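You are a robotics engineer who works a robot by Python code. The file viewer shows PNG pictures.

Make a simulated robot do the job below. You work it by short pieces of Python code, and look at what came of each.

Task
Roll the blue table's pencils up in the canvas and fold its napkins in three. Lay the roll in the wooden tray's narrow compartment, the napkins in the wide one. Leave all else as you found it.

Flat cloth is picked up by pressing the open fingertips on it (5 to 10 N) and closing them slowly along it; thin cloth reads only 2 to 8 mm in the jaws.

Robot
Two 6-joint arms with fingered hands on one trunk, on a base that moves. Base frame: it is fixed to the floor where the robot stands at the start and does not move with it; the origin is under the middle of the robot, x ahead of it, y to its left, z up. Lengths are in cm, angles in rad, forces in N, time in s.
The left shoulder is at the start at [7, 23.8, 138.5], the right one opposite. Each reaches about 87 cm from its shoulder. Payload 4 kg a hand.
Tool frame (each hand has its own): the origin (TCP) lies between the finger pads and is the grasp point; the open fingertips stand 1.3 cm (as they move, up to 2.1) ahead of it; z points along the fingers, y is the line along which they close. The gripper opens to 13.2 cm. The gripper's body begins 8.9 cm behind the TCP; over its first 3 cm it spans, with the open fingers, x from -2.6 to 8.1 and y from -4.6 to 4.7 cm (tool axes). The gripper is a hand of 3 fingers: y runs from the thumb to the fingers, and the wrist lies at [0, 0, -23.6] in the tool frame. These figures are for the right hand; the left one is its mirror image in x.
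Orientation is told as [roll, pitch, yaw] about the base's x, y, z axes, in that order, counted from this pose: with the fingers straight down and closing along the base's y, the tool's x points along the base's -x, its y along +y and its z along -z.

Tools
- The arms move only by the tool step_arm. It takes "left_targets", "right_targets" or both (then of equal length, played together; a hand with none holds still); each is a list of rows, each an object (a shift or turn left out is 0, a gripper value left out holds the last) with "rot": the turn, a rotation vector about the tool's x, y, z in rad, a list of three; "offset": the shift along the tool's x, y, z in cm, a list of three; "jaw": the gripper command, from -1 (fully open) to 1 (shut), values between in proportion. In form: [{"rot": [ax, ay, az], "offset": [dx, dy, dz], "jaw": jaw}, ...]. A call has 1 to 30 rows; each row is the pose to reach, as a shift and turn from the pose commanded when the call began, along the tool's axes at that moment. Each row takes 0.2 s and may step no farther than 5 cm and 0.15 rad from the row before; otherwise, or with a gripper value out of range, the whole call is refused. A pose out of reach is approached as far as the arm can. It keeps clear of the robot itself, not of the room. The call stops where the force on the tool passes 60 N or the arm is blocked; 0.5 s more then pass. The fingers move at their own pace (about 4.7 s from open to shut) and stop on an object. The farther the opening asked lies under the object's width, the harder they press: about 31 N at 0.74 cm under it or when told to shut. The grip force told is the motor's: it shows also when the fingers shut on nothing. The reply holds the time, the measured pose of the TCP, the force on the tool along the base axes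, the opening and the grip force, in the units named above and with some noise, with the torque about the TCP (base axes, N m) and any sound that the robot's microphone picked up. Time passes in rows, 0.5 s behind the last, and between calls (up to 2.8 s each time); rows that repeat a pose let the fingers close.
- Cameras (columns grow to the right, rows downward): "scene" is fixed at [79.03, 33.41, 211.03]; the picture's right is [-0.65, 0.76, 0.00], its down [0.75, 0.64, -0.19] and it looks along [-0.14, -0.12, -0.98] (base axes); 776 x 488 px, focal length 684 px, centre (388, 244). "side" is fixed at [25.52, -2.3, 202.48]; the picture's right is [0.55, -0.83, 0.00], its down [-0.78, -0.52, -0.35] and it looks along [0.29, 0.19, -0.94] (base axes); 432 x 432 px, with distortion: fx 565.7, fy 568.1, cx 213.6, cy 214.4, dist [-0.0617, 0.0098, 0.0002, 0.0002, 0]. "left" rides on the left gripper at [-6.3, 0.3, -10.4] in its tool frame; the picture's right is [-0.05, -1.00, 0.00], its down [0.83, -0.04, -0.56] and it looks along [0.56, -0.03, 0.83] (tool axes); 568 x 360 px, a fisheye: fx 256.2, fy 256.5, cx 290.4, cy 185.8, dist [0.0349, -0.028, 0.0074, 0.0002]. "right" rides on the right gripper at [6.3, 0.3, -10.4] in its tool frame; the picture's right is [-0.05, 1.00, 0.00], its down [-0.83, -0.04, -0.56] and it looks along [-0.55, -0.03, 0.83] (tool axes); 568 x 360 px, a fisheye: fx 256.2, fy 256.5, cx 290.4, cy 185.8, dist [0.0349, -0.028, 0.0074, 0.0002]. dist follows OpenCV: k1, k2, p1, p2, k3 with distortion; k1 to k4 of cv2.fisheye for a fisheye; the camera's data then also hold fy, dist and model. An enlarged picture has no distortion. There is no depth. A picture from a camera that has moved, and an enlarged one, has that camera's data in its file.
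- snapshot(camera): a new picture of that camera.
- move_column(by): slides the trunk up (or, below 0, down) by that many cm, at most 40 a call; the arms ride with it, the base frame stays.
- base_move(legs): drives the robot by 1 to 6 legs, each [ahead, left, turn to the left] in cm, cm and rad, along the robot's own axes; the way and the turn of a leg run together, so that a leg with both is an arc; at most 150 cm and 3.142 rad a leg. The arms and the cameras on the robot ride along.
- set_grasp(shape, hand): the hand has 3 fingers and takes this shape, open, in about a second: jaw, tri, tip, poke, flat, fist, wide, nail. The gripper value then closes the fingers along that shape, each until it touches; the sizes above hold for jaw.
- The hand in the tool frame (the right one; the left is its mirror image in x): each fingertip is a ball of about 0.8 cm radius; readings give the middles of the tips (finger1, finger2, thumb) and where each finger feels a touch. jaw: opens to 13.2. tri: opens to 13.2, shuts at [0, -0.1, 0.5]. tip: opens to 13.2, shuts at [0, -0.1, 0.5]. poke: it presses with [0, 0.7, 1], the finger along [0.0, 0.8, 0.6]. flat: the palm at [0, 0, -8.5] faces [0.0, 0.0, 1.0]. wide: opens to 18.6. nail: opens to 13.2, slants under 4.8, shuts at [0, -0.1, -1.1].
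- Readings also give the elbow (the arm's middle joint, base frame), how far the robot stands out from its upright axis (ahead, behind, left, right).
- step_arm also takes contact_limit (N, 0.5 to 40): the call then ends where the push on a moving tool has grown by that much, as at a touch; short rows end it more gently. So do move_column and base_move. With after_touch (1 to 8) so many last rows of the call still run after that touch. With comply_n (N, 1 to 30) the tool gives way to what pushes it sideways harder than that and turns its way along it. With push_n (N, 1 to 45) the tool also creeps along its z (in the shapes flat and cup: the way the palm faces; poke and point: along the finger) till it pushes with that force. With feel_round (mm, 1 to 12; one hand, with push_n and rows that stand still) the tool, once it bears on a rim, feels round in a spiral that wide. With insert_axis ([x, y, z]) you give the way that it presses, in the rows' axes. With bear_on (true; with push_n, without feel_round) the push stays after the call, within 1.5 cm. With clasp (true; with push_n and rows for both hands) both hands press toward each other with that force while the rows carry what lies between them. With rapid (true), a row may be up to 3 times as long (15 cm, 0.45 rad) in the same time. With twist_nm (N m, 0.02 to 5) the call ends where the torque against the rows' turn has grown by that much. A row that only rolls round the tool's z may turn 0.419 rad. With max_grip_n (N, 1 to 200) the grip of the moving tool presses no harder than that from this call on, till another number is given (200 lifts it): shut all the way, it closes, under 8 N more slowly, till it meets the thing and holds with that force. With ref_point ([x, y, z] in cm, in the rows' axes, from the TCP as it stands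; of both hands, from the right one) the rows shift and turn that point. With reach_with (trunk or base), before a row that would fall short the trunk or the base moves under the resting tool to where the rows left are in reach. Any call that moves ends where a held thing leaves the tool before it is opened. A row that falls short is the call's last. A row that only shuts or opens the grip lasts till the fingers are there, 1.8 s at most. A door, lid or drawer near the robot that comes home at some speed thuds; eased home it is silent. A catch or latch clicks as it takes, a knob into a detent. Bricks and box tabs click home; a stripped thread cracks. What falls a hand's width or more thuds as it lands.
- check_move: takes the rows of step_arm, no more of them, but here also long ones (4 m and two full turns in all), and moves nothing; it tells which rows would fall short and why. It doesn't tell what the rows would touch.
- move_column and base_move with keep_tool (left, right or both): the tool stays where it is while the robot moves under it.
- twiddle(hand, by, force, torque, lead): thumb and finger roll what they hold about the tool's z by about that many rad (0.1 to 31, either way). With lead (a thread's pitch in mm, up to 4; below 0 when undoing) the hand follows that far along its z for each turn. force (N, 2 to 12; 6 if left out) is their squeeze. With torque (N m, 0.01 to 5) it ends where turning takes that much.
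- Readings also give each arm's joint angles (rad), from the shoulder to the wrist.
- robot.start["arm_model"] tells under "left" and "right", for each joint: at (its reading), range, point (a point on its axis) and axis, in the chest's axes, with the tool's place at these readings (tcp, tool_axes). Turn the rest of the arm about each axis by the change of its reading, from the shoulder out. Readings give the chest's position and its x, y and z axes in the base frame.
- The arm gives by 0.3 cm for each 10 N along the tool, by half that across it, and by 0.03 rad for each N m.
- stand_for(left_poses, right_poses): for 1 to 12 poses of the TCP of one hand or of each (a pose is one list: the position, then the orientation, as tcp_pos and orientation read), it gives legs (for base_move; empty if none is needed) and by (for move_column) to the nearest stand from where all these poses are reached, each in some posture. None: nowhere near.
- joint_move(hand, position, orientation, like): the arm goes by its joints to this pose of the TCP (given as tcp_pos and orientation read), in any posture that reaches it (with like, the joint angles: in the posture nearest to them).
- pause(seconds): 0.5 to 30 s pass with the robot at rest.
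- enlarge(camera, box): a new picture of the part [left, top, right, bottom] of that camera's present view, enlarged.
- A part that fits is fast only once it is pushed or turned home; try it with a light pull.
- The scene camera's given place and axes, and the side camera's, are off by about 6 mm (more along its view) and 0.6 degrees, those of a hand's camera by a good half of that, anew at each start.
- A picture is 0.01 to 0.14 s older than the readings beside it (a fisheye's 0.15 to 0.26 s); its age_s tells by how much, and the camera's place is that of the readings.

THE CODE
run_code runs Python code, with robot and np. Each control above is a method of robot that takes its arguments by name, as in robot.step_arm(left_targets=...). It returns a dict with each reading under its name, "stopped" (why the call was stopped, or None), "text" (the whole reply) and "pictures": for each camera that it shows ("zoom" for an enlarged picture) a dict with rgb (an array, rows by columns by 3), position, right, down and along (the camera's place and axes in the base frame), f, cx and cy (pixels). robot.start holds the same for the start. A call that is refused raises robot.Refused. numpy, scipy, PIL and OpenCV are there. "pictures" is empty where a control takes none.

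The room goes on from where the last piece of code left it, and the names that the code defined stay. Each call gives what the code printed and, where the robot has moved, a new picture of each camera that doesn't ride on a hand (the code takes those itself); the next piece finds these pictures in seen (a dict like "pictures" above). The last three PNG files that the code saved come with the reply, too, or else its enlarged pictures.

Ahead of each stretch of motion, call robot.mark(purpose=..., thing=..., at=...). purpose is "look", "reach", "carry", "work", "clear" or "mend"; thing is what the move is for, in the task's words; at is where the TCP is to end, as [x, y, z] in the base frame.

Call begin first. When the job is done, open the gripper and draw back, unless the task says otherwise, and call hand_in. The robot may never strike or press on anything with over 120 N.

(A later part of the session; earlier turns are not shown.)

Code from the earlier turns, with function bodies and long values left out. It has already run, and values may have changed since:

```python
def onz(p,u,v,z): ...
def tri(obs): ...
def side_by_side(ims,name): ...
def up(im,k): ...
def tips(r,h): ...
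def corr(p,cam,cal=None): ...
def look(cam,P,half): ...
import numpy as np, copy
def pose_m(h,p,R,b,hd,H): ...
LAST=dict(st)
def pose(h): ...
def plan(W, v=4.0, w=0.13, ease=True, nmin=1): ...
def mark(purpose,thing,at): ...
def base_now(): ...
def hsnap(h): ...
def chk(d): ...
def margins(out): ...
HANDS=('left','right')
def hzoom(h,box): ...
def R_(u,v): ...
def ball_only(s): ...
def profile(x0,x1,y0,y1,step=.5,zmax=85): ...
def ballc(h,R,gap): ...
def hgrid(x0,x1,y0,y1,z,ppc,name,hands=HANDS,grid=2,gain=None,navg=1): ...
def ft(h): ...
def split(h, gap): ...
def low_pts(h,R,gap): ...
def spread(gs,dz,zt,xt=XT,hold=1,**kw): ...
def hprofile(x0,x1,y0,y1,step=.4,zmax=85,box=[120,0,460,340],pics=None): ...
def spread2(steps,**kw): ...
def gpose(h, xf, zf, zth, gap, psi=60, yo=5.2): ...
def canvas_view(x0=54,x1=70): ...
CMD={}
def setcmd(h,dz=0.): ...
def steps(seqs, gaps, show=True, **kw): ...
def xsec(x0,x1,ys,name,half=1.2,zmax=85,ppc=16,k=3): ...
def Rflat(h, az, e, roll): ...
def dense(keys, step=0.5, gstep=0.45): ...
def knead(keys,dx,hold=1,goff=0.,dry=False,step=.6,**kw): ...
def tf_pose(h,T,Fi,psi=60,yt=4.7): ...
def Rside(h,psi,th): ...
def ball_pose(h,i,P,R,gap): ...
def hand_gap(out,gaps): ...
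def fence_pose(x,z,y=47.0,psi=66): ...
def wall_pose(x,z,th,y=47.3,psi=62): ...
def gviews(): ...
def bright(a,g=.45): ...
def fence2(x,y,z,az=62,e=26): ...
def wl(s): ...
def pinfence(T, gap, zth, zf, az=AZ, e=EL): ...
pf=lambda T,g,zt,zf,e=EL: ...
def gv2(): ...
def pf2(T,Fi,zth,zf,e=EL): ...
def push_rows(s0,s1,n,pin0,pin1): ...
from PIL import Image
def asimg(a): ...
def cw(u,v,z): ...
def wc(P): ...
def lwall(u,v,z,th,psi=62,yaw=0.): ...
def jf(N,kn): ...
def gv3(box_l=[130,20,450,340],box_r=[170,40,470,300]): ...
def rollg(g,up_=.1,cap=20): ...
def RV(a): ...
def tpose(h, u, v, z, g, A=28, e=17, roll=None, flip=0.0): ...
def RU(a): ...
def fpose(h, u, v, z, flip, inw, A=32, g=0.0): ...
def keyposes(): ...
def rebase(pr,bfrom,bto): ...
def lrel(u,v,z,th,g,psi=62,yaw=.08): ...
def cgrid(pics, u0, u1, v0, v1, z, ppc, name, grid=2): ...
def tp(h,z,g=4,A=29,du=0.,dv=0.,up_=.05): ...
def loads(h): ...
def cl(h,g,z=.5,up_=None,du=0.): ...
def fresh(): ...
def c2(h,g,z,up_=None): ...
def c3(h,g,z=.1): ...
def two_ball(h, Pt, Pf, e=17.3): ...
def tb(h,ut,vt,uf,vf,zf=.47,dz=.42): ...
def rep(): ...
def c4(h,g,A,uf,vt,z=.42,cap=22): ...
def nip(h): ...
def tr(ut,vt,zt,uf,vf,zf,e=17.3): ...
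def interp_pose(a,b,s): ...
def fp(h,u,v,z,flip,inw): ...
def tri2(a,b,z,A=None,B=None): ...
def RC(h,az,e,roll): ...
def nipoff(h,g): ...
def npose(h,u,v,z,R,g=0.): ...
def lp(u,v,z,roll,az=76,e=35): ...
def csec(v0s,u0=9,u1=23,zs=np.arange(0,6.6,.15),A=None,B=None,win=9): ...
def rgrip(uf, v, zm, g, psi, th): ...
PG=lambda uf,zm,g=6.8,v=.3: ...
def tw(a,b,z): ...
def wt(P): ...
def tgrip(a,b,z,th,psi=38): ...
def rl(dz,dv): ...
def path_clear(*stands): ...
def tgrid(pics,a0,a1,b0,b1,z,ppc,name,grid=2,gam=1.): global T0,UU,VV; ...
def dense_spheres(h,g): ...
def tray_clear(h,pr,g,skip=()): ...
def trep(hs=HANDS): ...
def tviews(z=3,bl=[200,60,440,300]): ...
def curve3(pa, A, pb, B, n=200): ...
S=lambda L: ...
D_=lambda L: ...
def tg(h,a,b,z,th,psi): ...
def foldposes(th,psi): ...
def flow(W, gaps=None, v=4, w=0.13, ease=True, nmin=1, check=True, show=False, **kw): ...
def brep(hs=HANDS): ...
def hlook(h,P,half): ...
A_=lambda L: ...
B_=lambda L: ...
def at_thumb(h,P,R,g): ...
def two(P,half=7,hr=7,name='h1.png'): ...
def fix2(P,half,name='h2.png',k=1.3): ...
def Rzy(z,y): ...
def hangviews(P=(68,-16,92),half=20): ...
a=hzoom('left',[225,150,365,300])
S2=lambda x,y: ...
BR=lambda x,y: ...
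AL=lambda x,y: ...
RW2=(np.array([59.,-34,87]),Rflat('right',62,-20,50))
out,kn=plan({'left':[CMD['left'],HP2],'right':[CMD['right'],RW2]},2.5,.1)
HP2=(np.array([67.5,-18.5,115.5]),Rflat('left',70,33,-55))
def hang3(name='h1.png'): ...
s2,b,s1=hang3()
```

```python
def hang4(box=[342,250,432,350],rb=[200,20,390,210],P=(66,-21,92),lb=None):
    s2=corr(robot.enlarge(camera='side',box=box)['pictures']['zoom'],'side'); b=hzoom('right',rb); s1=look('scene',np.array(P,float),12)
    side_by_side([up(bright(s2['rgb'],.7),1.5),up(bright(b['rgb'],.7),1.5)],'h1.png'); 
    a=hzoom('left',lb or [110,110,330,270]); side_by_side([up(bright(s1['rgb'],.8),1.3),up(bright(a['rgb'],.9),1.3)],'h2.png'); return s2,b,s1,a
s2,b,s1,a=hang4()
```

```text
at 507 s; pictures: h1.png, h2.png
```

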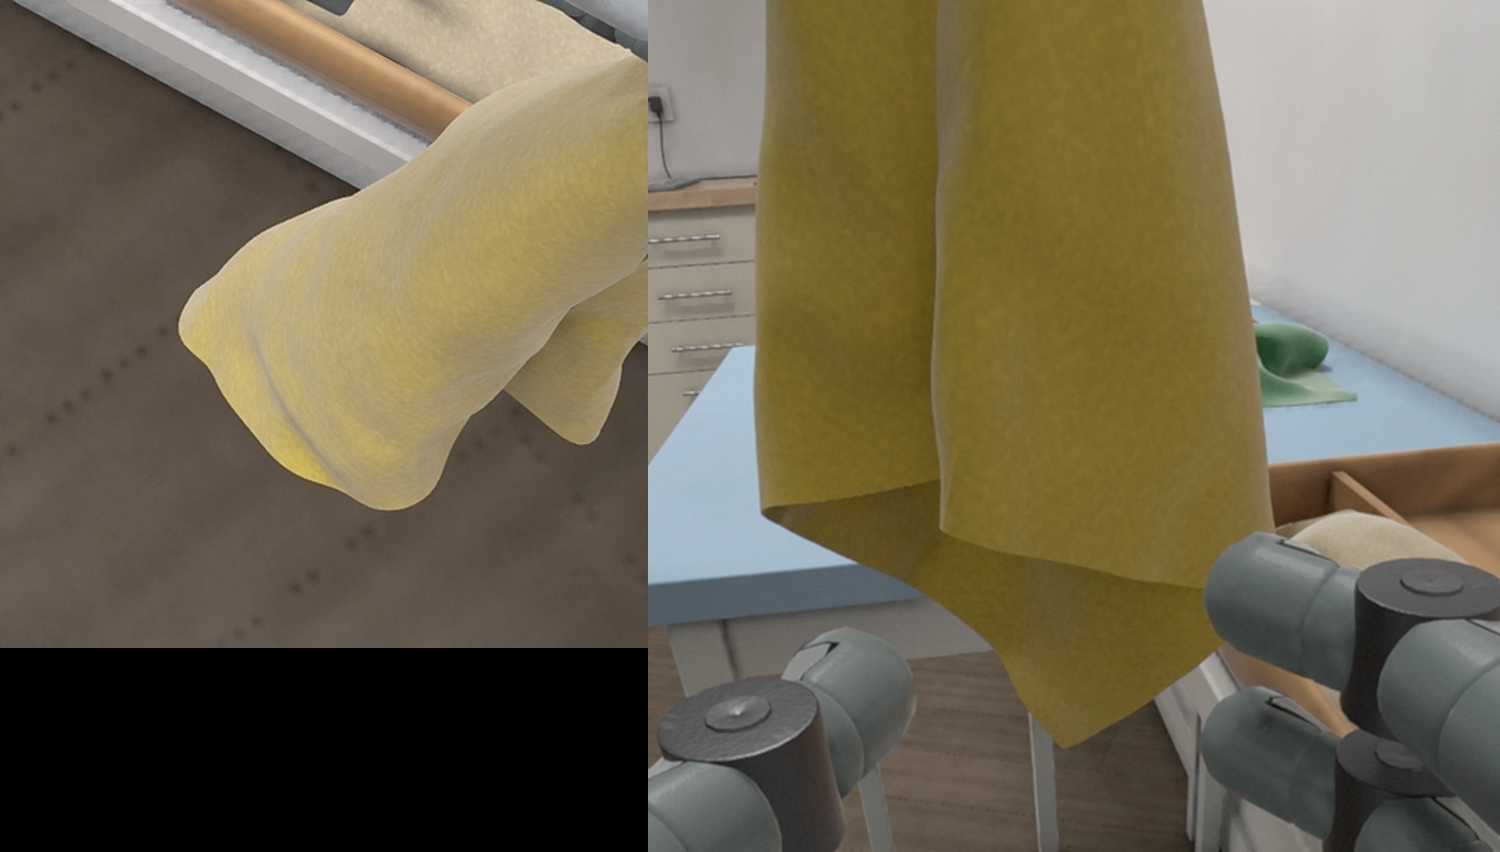

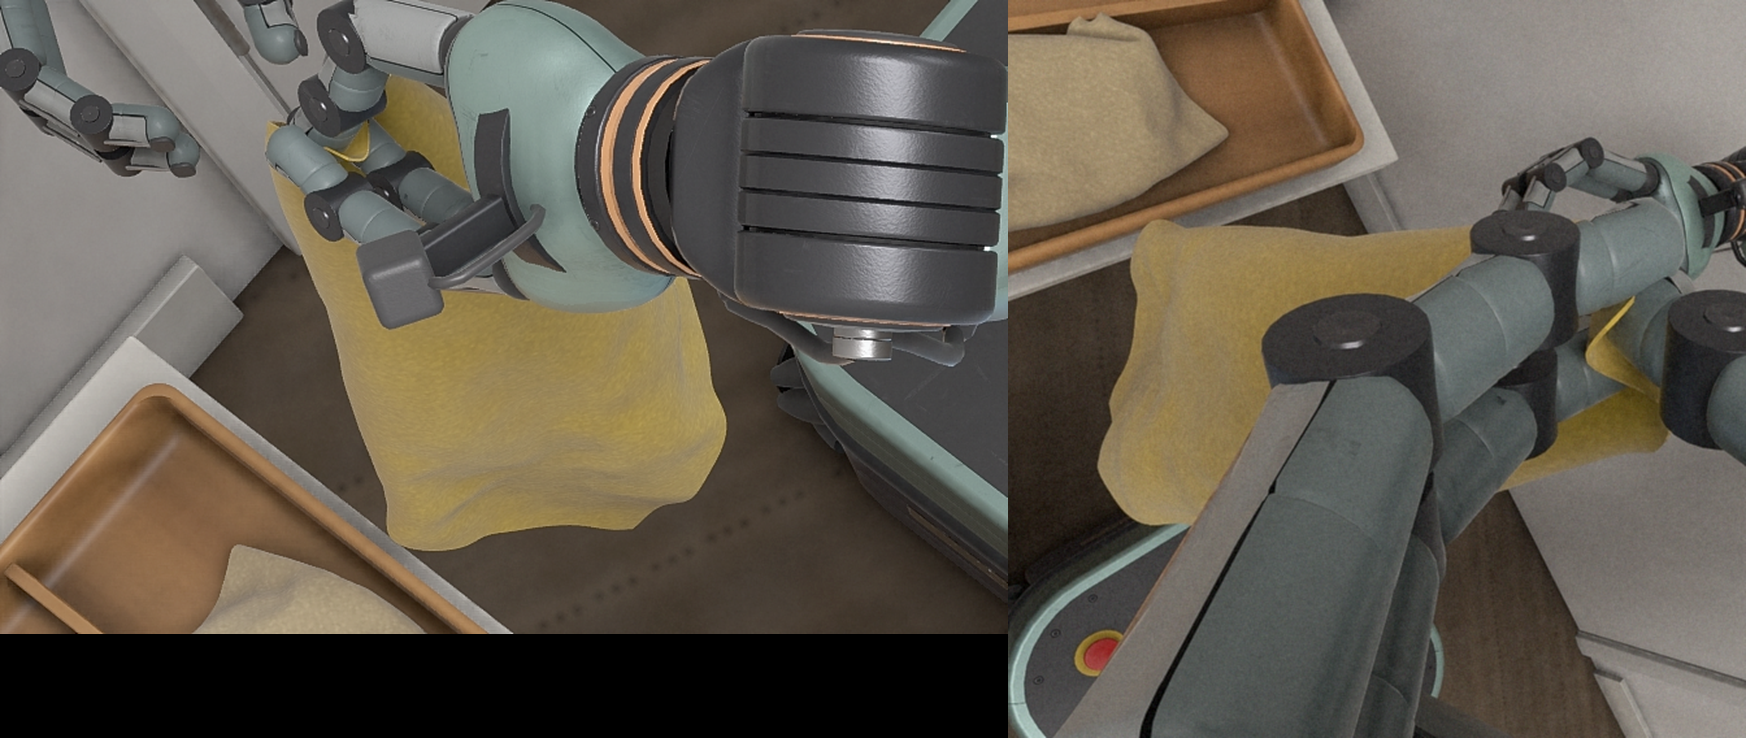

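```python
ims=[]
for i in range(4):
    z=robot.enlarge(camera='right',box=[200,20,390,210]); ims.append(z['pictures']['zoom']['rgb']); print(z.get('time'))
side_by_side([up(bright(i,.7),.8) for i in ims],'h3.png')
S2=lambda x,y:(s2,x/1.5,y/1.5); BR=lambda x,y:(b,(x-648)/1.5,y/1.5)
print('bendA',tri([S2(585,443),BR(942,528)]), 'bendB',tri([S2(400,508),BR(762,513)]))
P=tri([S2(585,443),BR(942,528)])[0]; print(onz(s2,505/1.5,388/1.5,P[2]),onz(s2,620/1.5,375/1.5,P[2]-.5))
print([onz(b,(x-648)/1.5,y/1.5,z).round(1) for x,y,z in [(1050,555,P[2]-.6),(1150,582,P[2]-1.5)]])
```

```text
None
None
None
None
bendA (array([ 64.144, -26.033,  91.983]), [0.05, 0.05]) bendB (array([ 59.417, -22.343,  91.433]), [0.1, 0.1])
[ 64.379 -23.246  91.983] [ 66.854 -26.116  91.483]
[array([ 66.5, -26.7,  91.4]), array([ 68.8, -26.6,  90.5])]
at 510 s; pictures: h3.png
```

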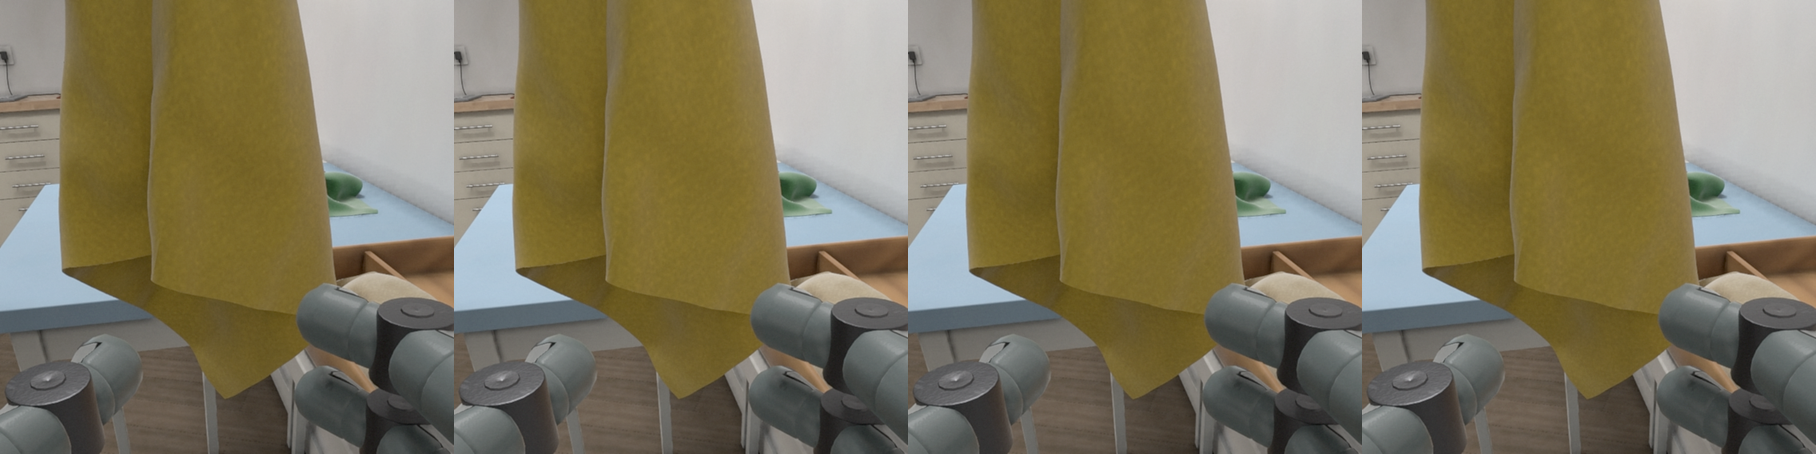

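```python
RH=Rflat('right',70,-25,68); g=5.
Wr=[at_thumb('right',(64.6,-31,89.2),interp_pose(CMD['right'],(np.zeros(3),RH),.7)[1],g),at_thumb('right',(65.5,-26.2,89.2),RH,g),at_thumb('right',(65.8,-24.7,90.6),RH,g),at_thumb('right',(65.8,-24.4,93.7),RH,g)]
out,kn=plan({'right':[CMD['right']]+Wr},[3,2,1.2,1.2],.13); print(len(out['right']),margins(out),min(tray_clear('right',x,g)[0] for x in out['right']))
mark('reach','yellow napkin',Wr[-1][0])
r=flow({'right':Wr},{'right':g},v=[3,2,1.2,1.2],w=.13)
def hang5(P,hb=8):
    s2=corr(robot.enlarge(camera='side',box=[342,250,432,350])['pictures']['zoom'],'side'); b=hlook('right',P,hb); s1=look('scene',np.array(P,float),10)
    side_by_side([up(bright(s2['rgb'],.7),1.3),up(bright(b['rgb'],.7),1.5),up(bright(s1['rgb'][:,144:632],.8),1.3)],'h1.png'); return s2,b,s1
s2,b,s1=hang5((65,-24.5,94))
```

```text
16 {'right': (0.12, 15, 0.01, [-0.19, -0.04, 0.0, 1.43, 2.08, -1.38, -1.66])} 8.98
16 rows {'right': (0.12, 15, 0.01)}
right None tcp [66.29, -26.38, 96.31] gap 5.02 grip 0.0 tips [[66.1, -27.3, 99.7], [68.3, -27.9, 98.8], [65.6, -24.3, 93.7]] F [0.0, 0.3, -0.1]
at 514 s; pictures: scene, side
```

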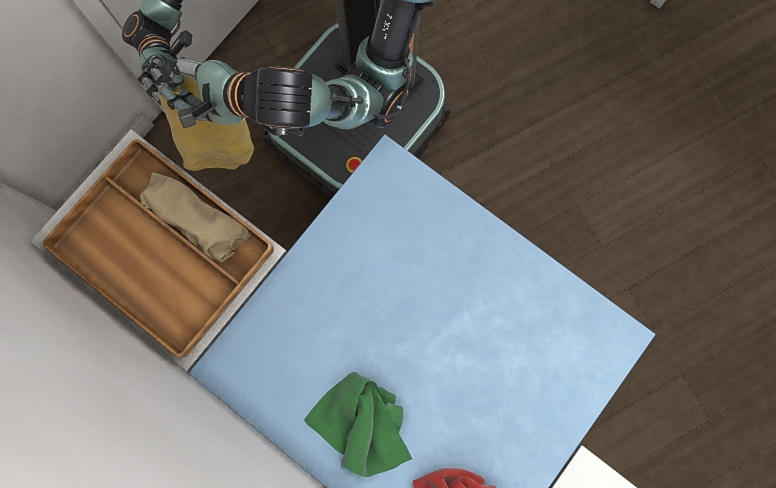

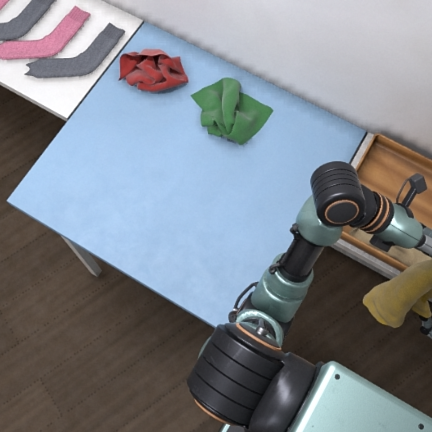

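View /workdir/runs/start0/h1.png

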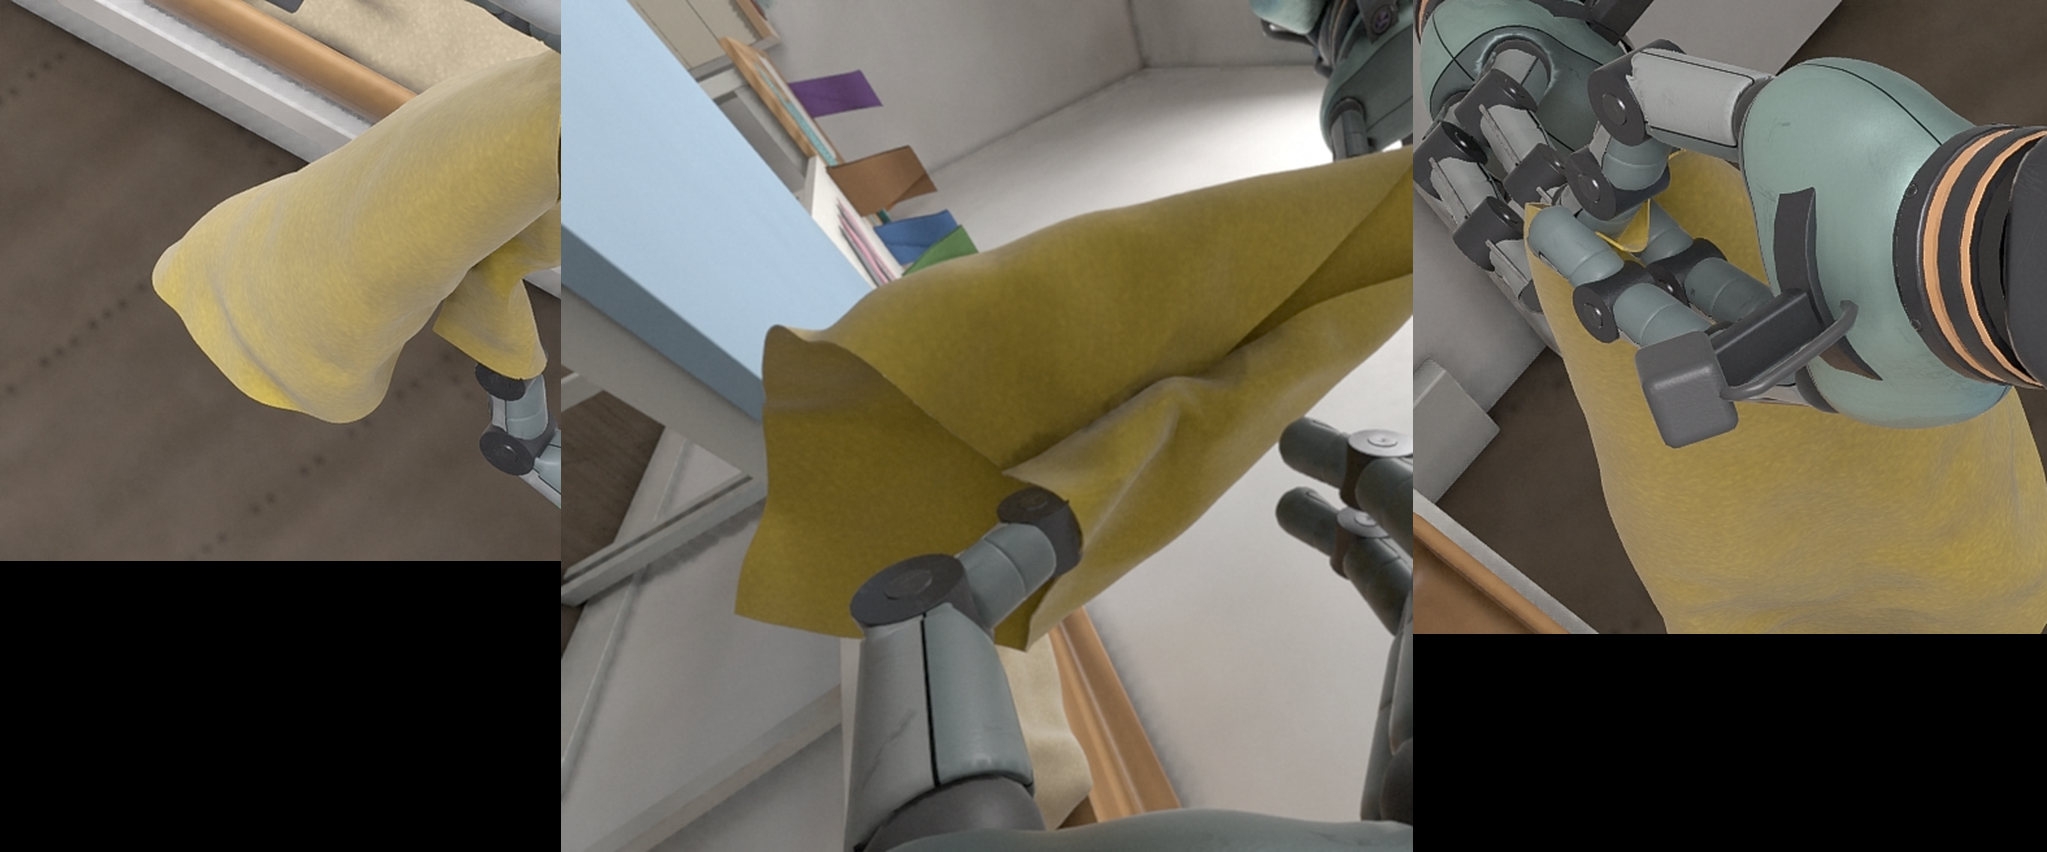

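```python
def viewA(ps,pb): 
    P,e=tri([(s2,ps[0]/1.3,ps[1]/1.3),(b,(pb[0]-561)/1.5,pb[1]/1.5)]); p,R=pose('right'); print(P.round(1),e,'tool',((P-p)@R).round(1)); return P
A=viewA((433,330),(1003,472))
LP=pose('left')[0]; T=tips(LAST,'right')[2]; rad=np.linalg.norm(T-LP); print(rad,np.linalg.norm(A-LP))
def arc(xy,rad): d=np.array(xy)-LP[:2]; return np.r_[xy,LP[2]-np.sqrt(rad**2-d@d)]
RH2=Rflat('right',65,-25,62)
Wr=[at_thumb('right',arc((64.2,-25.4),rad),RH,g),at_thumb('right',arc((61.8,-26.8),rad),RH2,g)]
print([x[0] for x in Wr])
r=flow({'right':Wr},{'right':g},v=1.,w=.1)
s2,b,s1=hang5(tips(LAST,'right')[2]+[0,0,1],7)
Image.open('h1.png').save('h4.png')
```

```text
[ 64.4 -23.   91.9] [0.14, 0.14] tool [ 0.8 -5.8  0.5]
22.668808549752466 24.18662027337933
[array([ 64.8  , -27.42 ,  96.778]), array([ 62.536, -28.943,  97.659])]
6 rows {'right': (0.13, 0, 0.01)}
right None tcp [62.46, -28.91, 97.66] gap 5.02 grip 0.0 tips [[62.5, -30.0, 101.0], [64.6, -30.6, 100.0], [61.7, -26.7, 95.1]] F [-0.4, 0.5, -0.2]
at 516 s; pictures: scene, side
```

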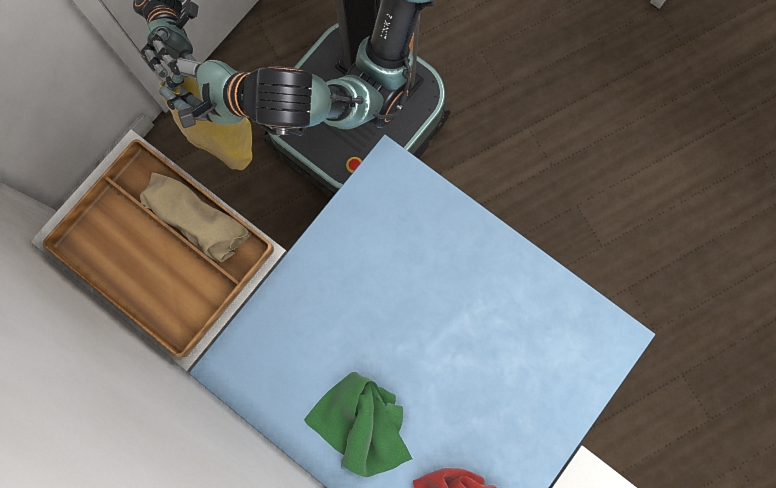

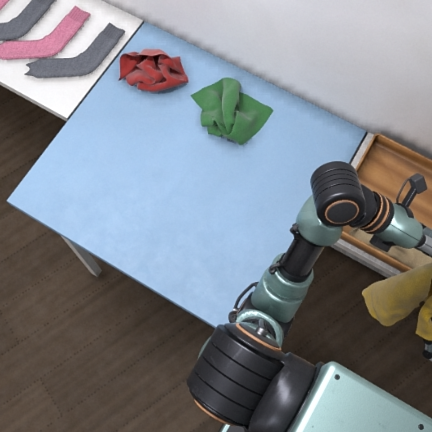

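View /workdir/runs/start0/h1.png

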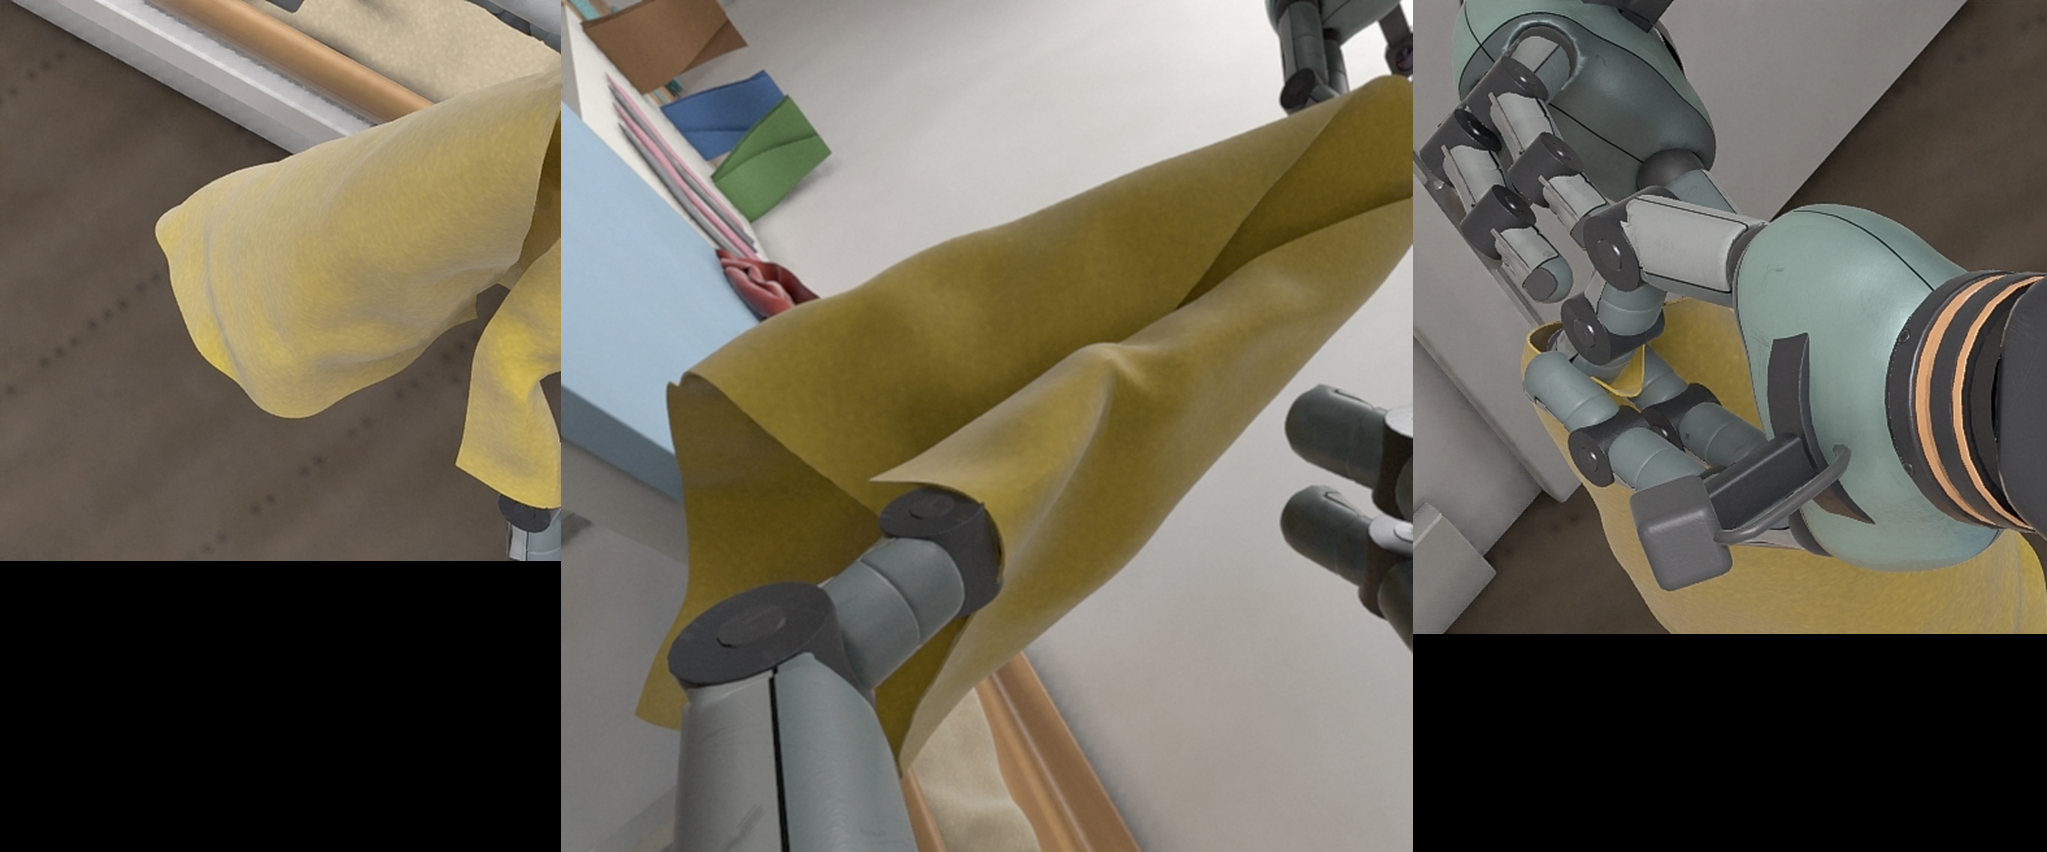

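```python
def hang5(P,hb=8,box=[342,270,432,370]):
    s2=corr(robot.enlarge(camera='side',box=box)['pictures']['zoom'],'side'); b=hlook('right',P,hb); s1=look('scene',np.array(P,float),10)
    side_by_side([up(bright(s2['rgb'],.7),1.3),up(bright(b['rgb'],.7),1.5)],'h1.png'); return s2,b,s1
A=viewA((456,466),(870,481))
E=curve3(b,[((x-561)/1.5,y/1.5) for x,y in [(870,481),(940,450),(1020,400),(1080,350),(1110,343)]],s2,[(x/1.3,y/1.3) for x,y in [(456,466),(465,420),(470,370),(485,325),(515,285)]],60)
p,R=pose('right'); print(np.c_[E[::2].round(1),((E[::2,:3]-p)@R).round(1)])
S_=dense_spheres('right',5.); print(S_[S_[:,1]<-2][:10].round(1))
print('B tip',onz(s2,478/1.3,318/1.3,91.5))
s2,b,s1=hang5(tips(LAST,'right')[2]+[0,0,1],5)
```

```text
[ 60.2 -25.5  93.1] [0.1, 0.1] tool [ 0.7 -6.1  0. ]
[[ 60.2 -25.5  93.1   0.2   0.7  -6.1   0. ]
 [ 60.4 -25.3  93.8   0.    0.9  -5.6   0.5]
 [ 60.8 -25.   94.5   0.    0.9  -5.    1.3]
 [ 61.3 -24.6  95.4   0.    0.9  -4.5   2.1]
 [ 61.7 -24.1  96.3   0.    1.   -3.9   3.1]
 [ 61.9 -23.7  97.3   0.    1.3  -3.2   3.9]
 [ 62.2 -23.3  98.4   0.    1.7  -2.5   4.8]
 [ 62.8 -23.   99.5   0.    1.6  -1.6   5.8]]
[[  0.   -3.2   0.5   0.8]
 [  0.   -3.5   1.2   0.3]
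 [  0.   -4.4  -1.2   1. ]
 [  0.   -5.2  -4.1   1. ]
 [ -1.6  -3.5  -9.8   1.2]
 [ -1.6  -3.5 -13.    1.2]
 [  1.6  -3.5  -9.8   1.2]
 [  1.6  -3.5 -13.    1.2]
 [  0.   -3.8  -0.4   0.9]
 [  0.   -4.7  -2.2   1. ]]
B tip [ 65.921 -24.243  91.5  ]
at 520 s; pictures: h1.png
```

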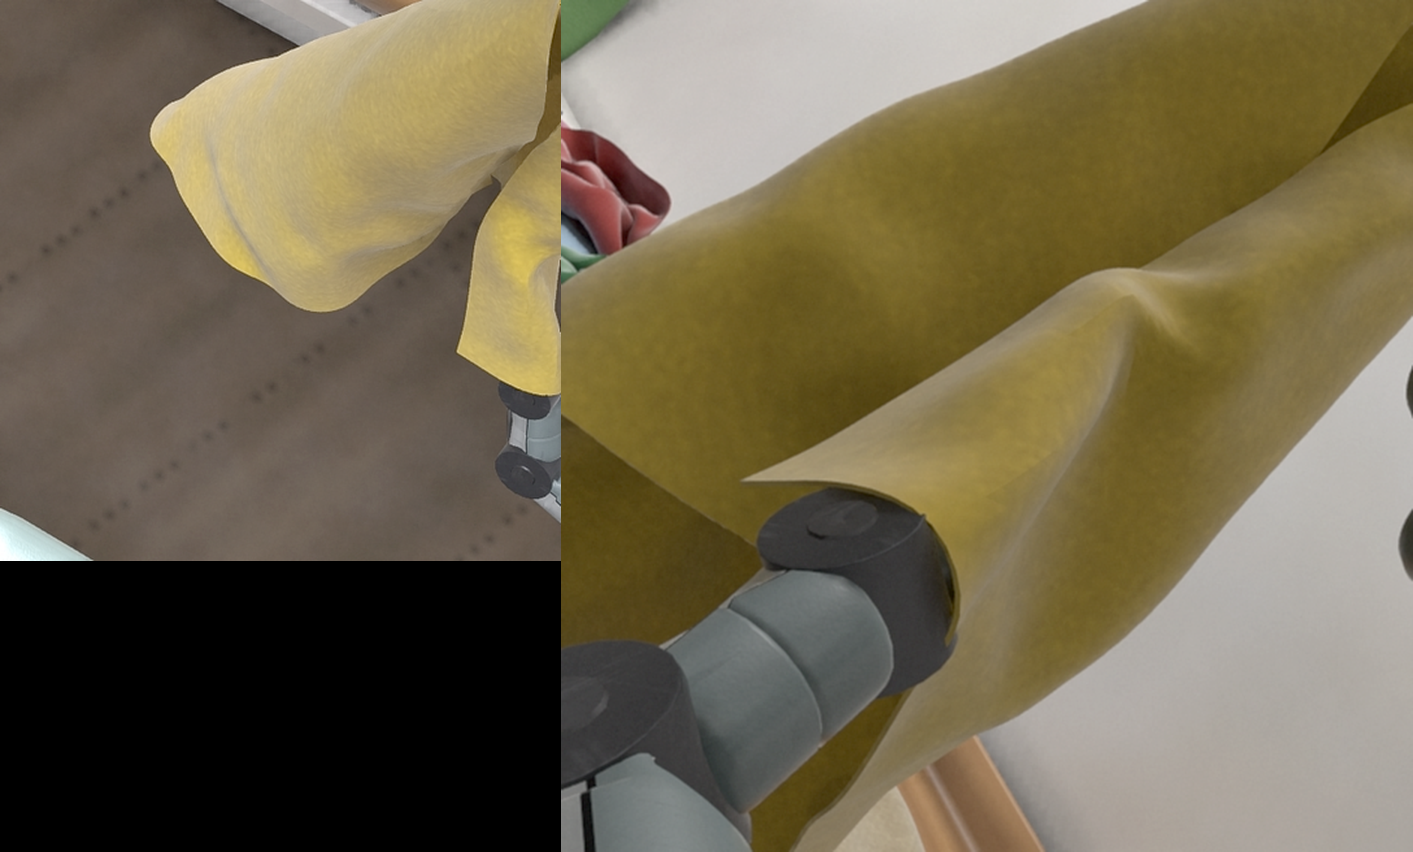

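```python
p,R=CMD['right']; gs=[4.5,3.95,3.4,2.85,2.3,1.75,0,0,0,0,0,0,0]; gg=[4.5,3.95,3.4,2.85,2.3,1.75,1.2,.65,.1,-.3,-.5,-.5,-.5]
seq=[(p-R[:,1]*(5-g_)/2,R) for g_ in gg]
print(margins({'right':seq}))
r=steps({'right':seq},gs,show=False,max_grip_n=200); brep(); print(LAST['right_fingertips'])
s2,b,s1=hang5(tips(LAST,'right')[2]+[0,0,1],5)
```

```text
{'right': (0.12, 10, 0.01, [-0.36, -0.04, 0.0, 1.53, 2.13, -1.35, -1.66])}
left None tcp [67.43, -18.56, 115.52] gap 0.0 grip 30.8 tips [[68.6, -19.0, 115.9], [66.8, -18.8, 114.4], [67.4, -19.1, 115.5]] F [-1.3, -0.5, -0.3]
right None tcp [61.73, -27.43, 95.44] gap 0.0 grip 30.7 tips [[61.0, -26.9, 96.5], [63.2, -27.5, 95.4], [61.8, -26.9, 95.2]] F [-0.5, 0.1, -0.5]
[[1.21, 0.36, 0.63], [-1.3, 0.4, 0.52], [-0.09, -0.47, 0.37]]
at 523 s; pictures: scene, side, h1.png
```

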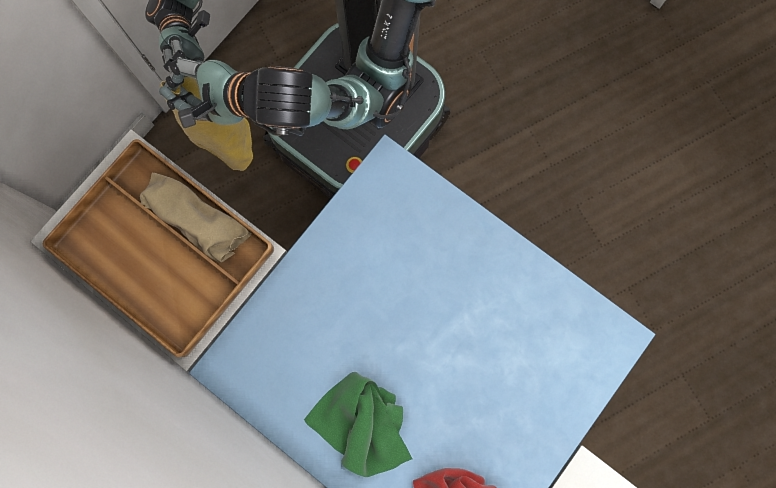

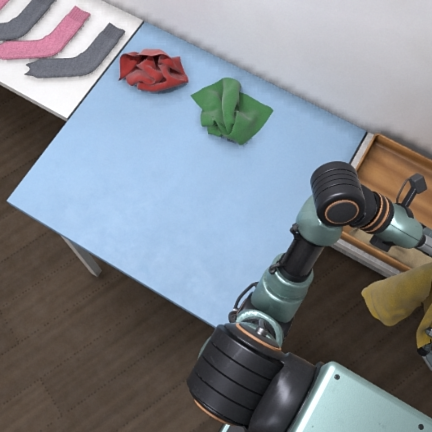

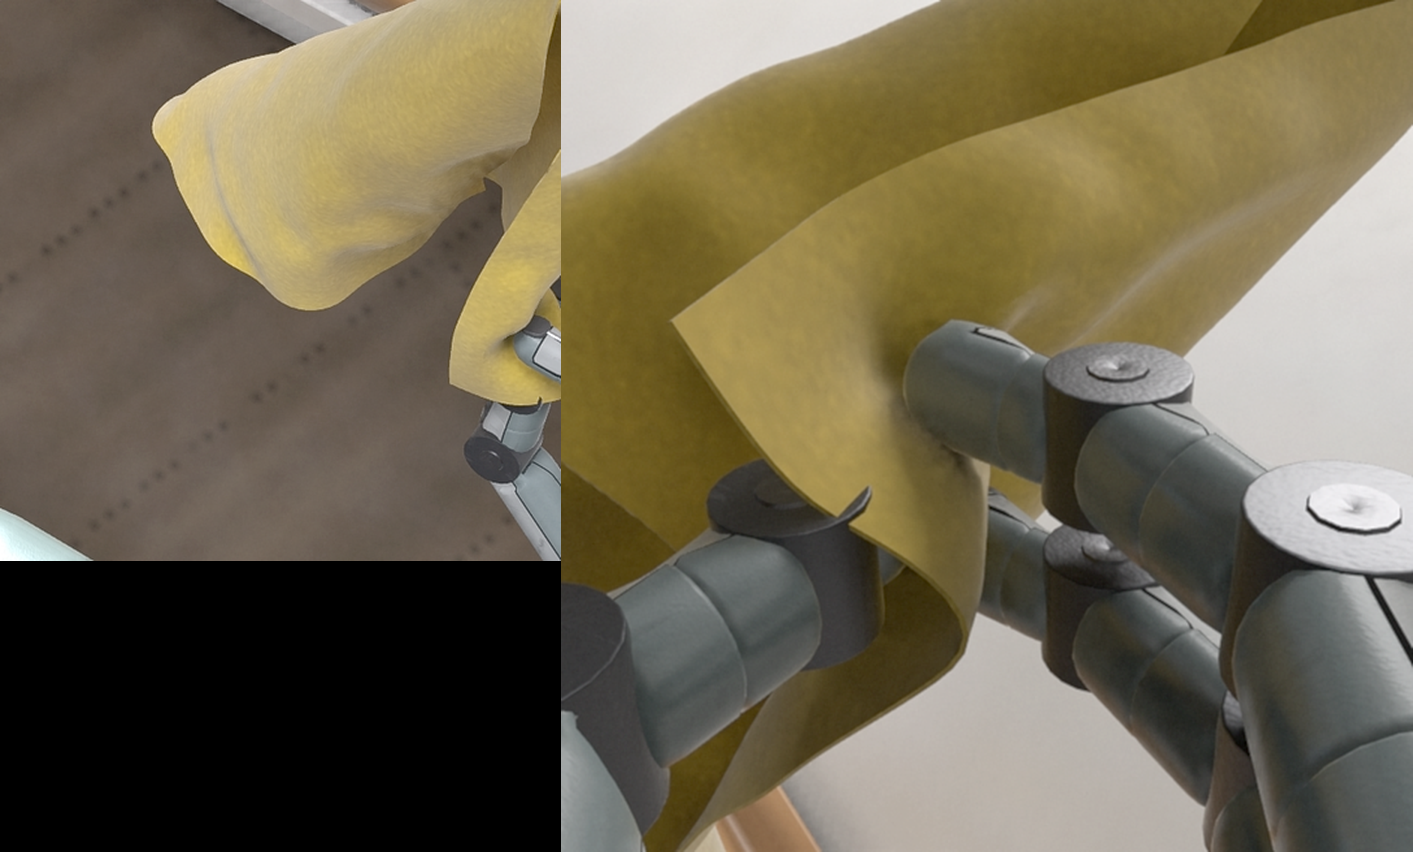

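```python
def both(a,z,sep=22.4,th=15,psi=62,da=0,dz=0,b0=0.):
    # da,dz: right minus left
    return {'left':tg('left',a-da/2,b0+sep/2,z-dz/2,th,psi),'right':tg('right',a+da/2,b0-sep/2,z+dz/2,th,psi)}
B1=both(1,33,22.4,15,65,dz=-1.5)
mid={'left':(np.array([69.5,-11,116.5]),interp_pose(CMD['left'],B1['left'],.5)[1]),'right':(np.array([66,-28.5,106.]),interp_pose(CMD['right'],B1['right'],.5)[1])}
W={h:[mid[h],B1[h]] for h in HANDS}
out,kn=plan({h:[CMD[h]]+W[h] for h in W},2.2,.1); print(len(out['left']),margins(out))
print(np.round([np.linalg.norm(l[0]-r_[0]) for l,r_ in zip(out['left'],out['right'])],1))
mark('carry','yellow napkin',B1['right'][0])
r=flow(W,{'left':0,'right':0},v=2.2,w=.1)
def sheetviews(P,half=22):
    r_=hsnap('right'); l_=hsnap('left'); s1=look('scene',np.array(P,float),half); s2=corr(robot.enlarge(camera='side',box=[292,150,432,290])['pictures']['zoom'],'side')
    side_by_side([up(bright(l_['rgb'],.9),1.7),up(bright(r_['rgb'],.8),1.7)],'h1.png'); side_by_side([up(bright(s1['rgb'],.8),1.4),up(bright(s2['rgb'],.8),1.55)],'h2.png'); return r_,l_,s1,s2
r_,l_,s1,s2=sheetviews(tw(1,0,20))
```

```text
15 {'left': (0.14, 0, 0.0, [0.42, 0.59, 0.0, 1.77, 1.74, -1.6, 0.35]), 'right': (0.13, 0, 0.0, [0.44, 0.09, 0.0, 1.85, 1.27, -1.75, 0.43])}
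[22.3 21.8 21.3 20.9 20.7 20.6 20.7 20.8 20.9 21.2 21.5 21.9 22.4 22.9 23.2]
15 rows {'left': (0.14, 0, 0.0), 'right': (0.13, 0, 0.0)}
left None tcp [75.84, -5.17, 114.55] gap 0.0 grip 31.2 tips [[75.7, -6.2, 115.4], [76.5, -5.3, 113.4], [75.5, -5.5, 114.2]] F [-1.4, -0.3, -0.1]
right None tcp [77.02, -28.21, 112.97] gap 0.0 grip 30.5 tips [[77.0, -27.2, 113.8], [77.6, -28.3, 111.7], [76.9, -28.0, 112.8]] F [-0.5, 0.2, -0.3]
at 528 s; pictures: scene, side, h1.png, h2.png
```

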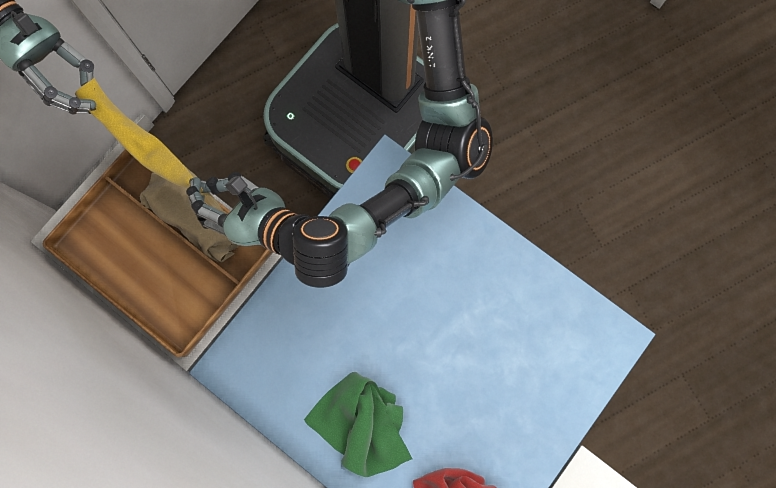

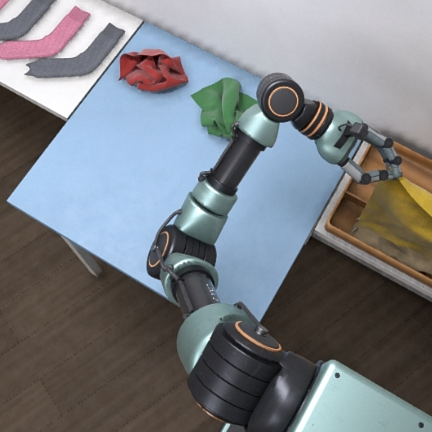

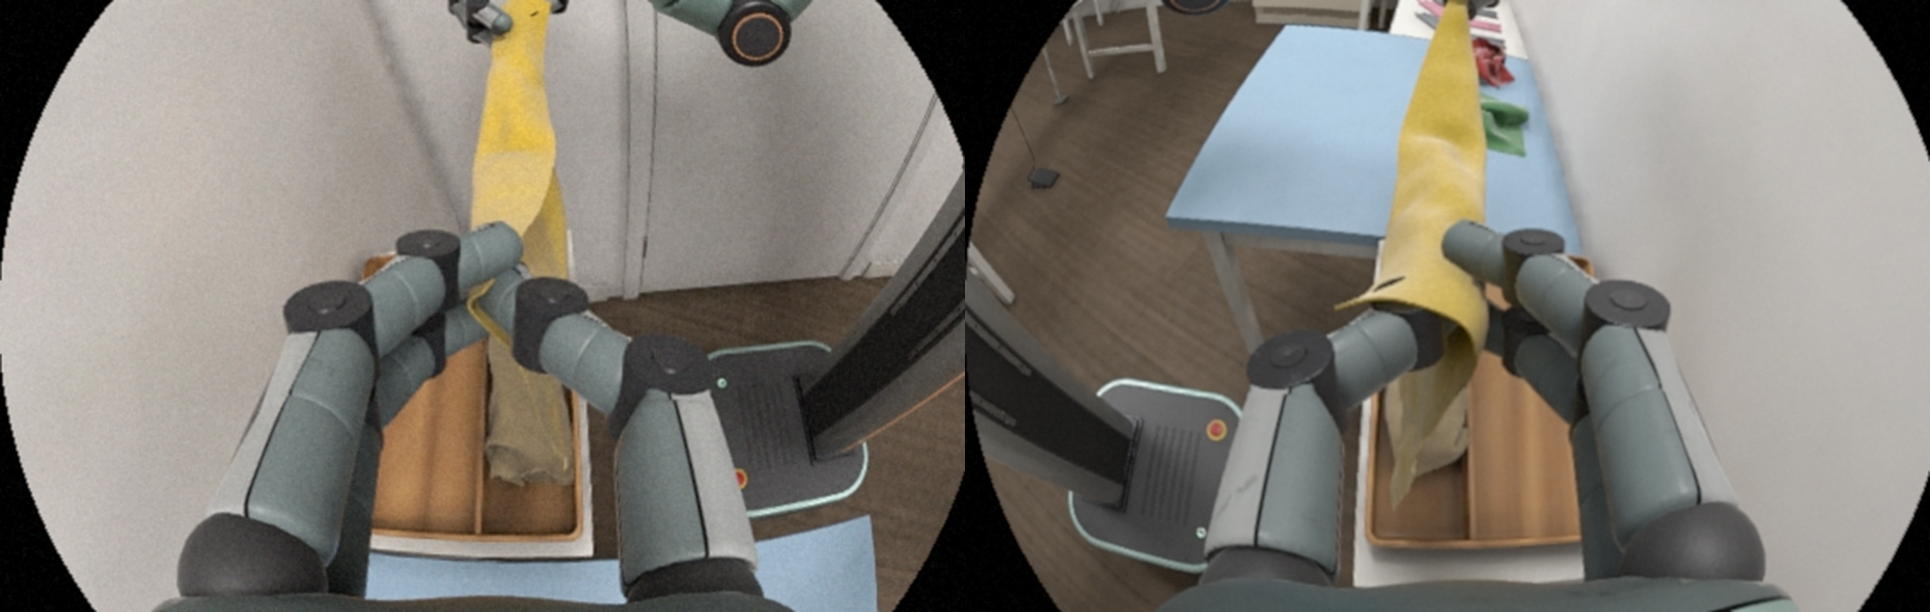

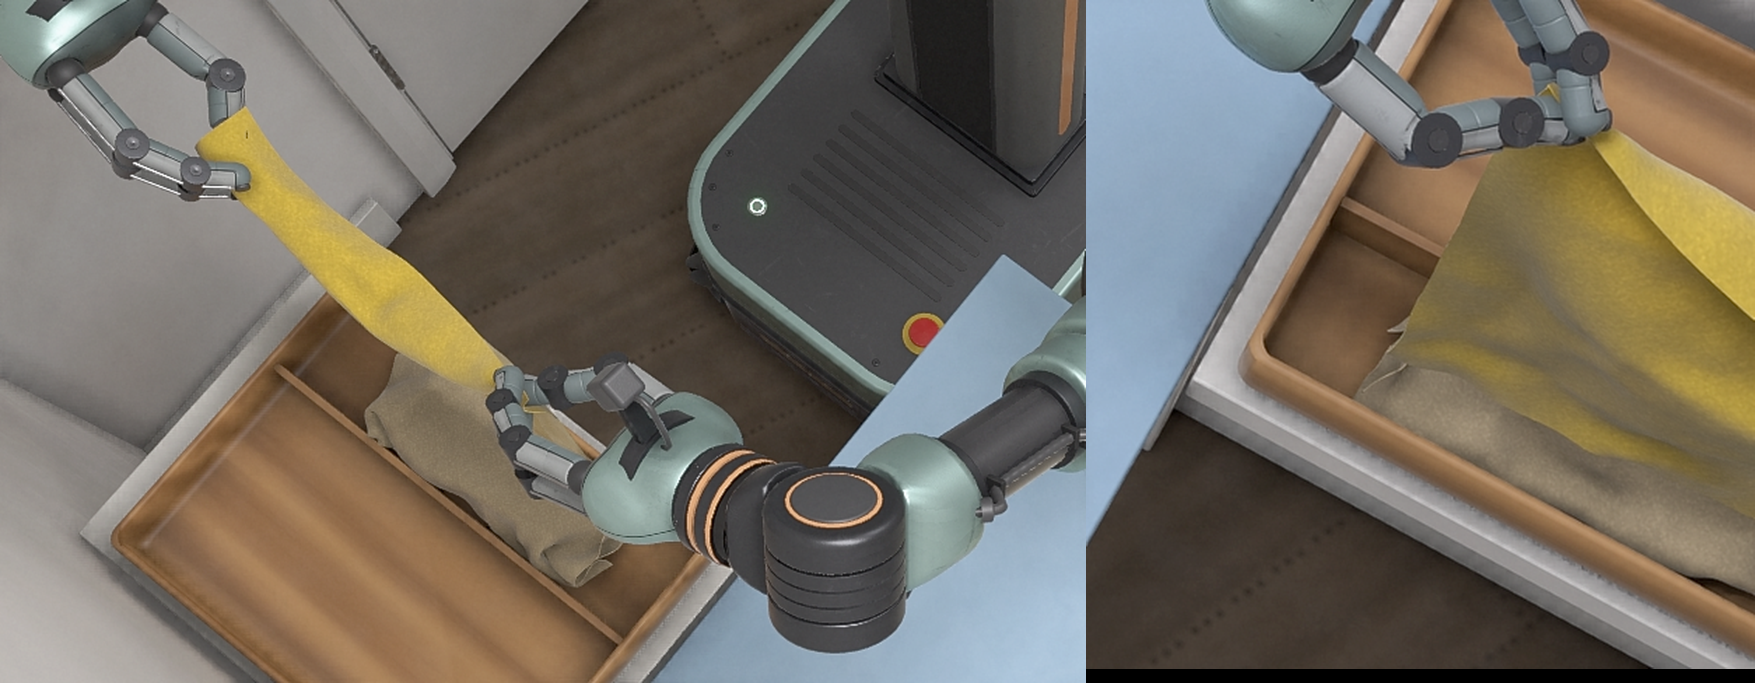

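```python
a=hzoom('left',[275,190,375,300]); b=hzoom('right',[215,190,315,310]); s2=corr(robot.enlarge(camera='side',box=[335,190,432,290])['pictures']['zoom'],'side'); s1=look('scene',tw(1,0,8),17)
side_by_side([up(bright(a['rgb'],.8),1.1),up(bright(b['rgb'],.8),1.1),up(bright(s2['rgb'],.8),1.45)],'h1.png')
Image.fromarray(up(bright(s1['rgb'],.8),1.6)).save('h2.png')
```

```text
at 531 s; pictures: h1.png, h2.png
```

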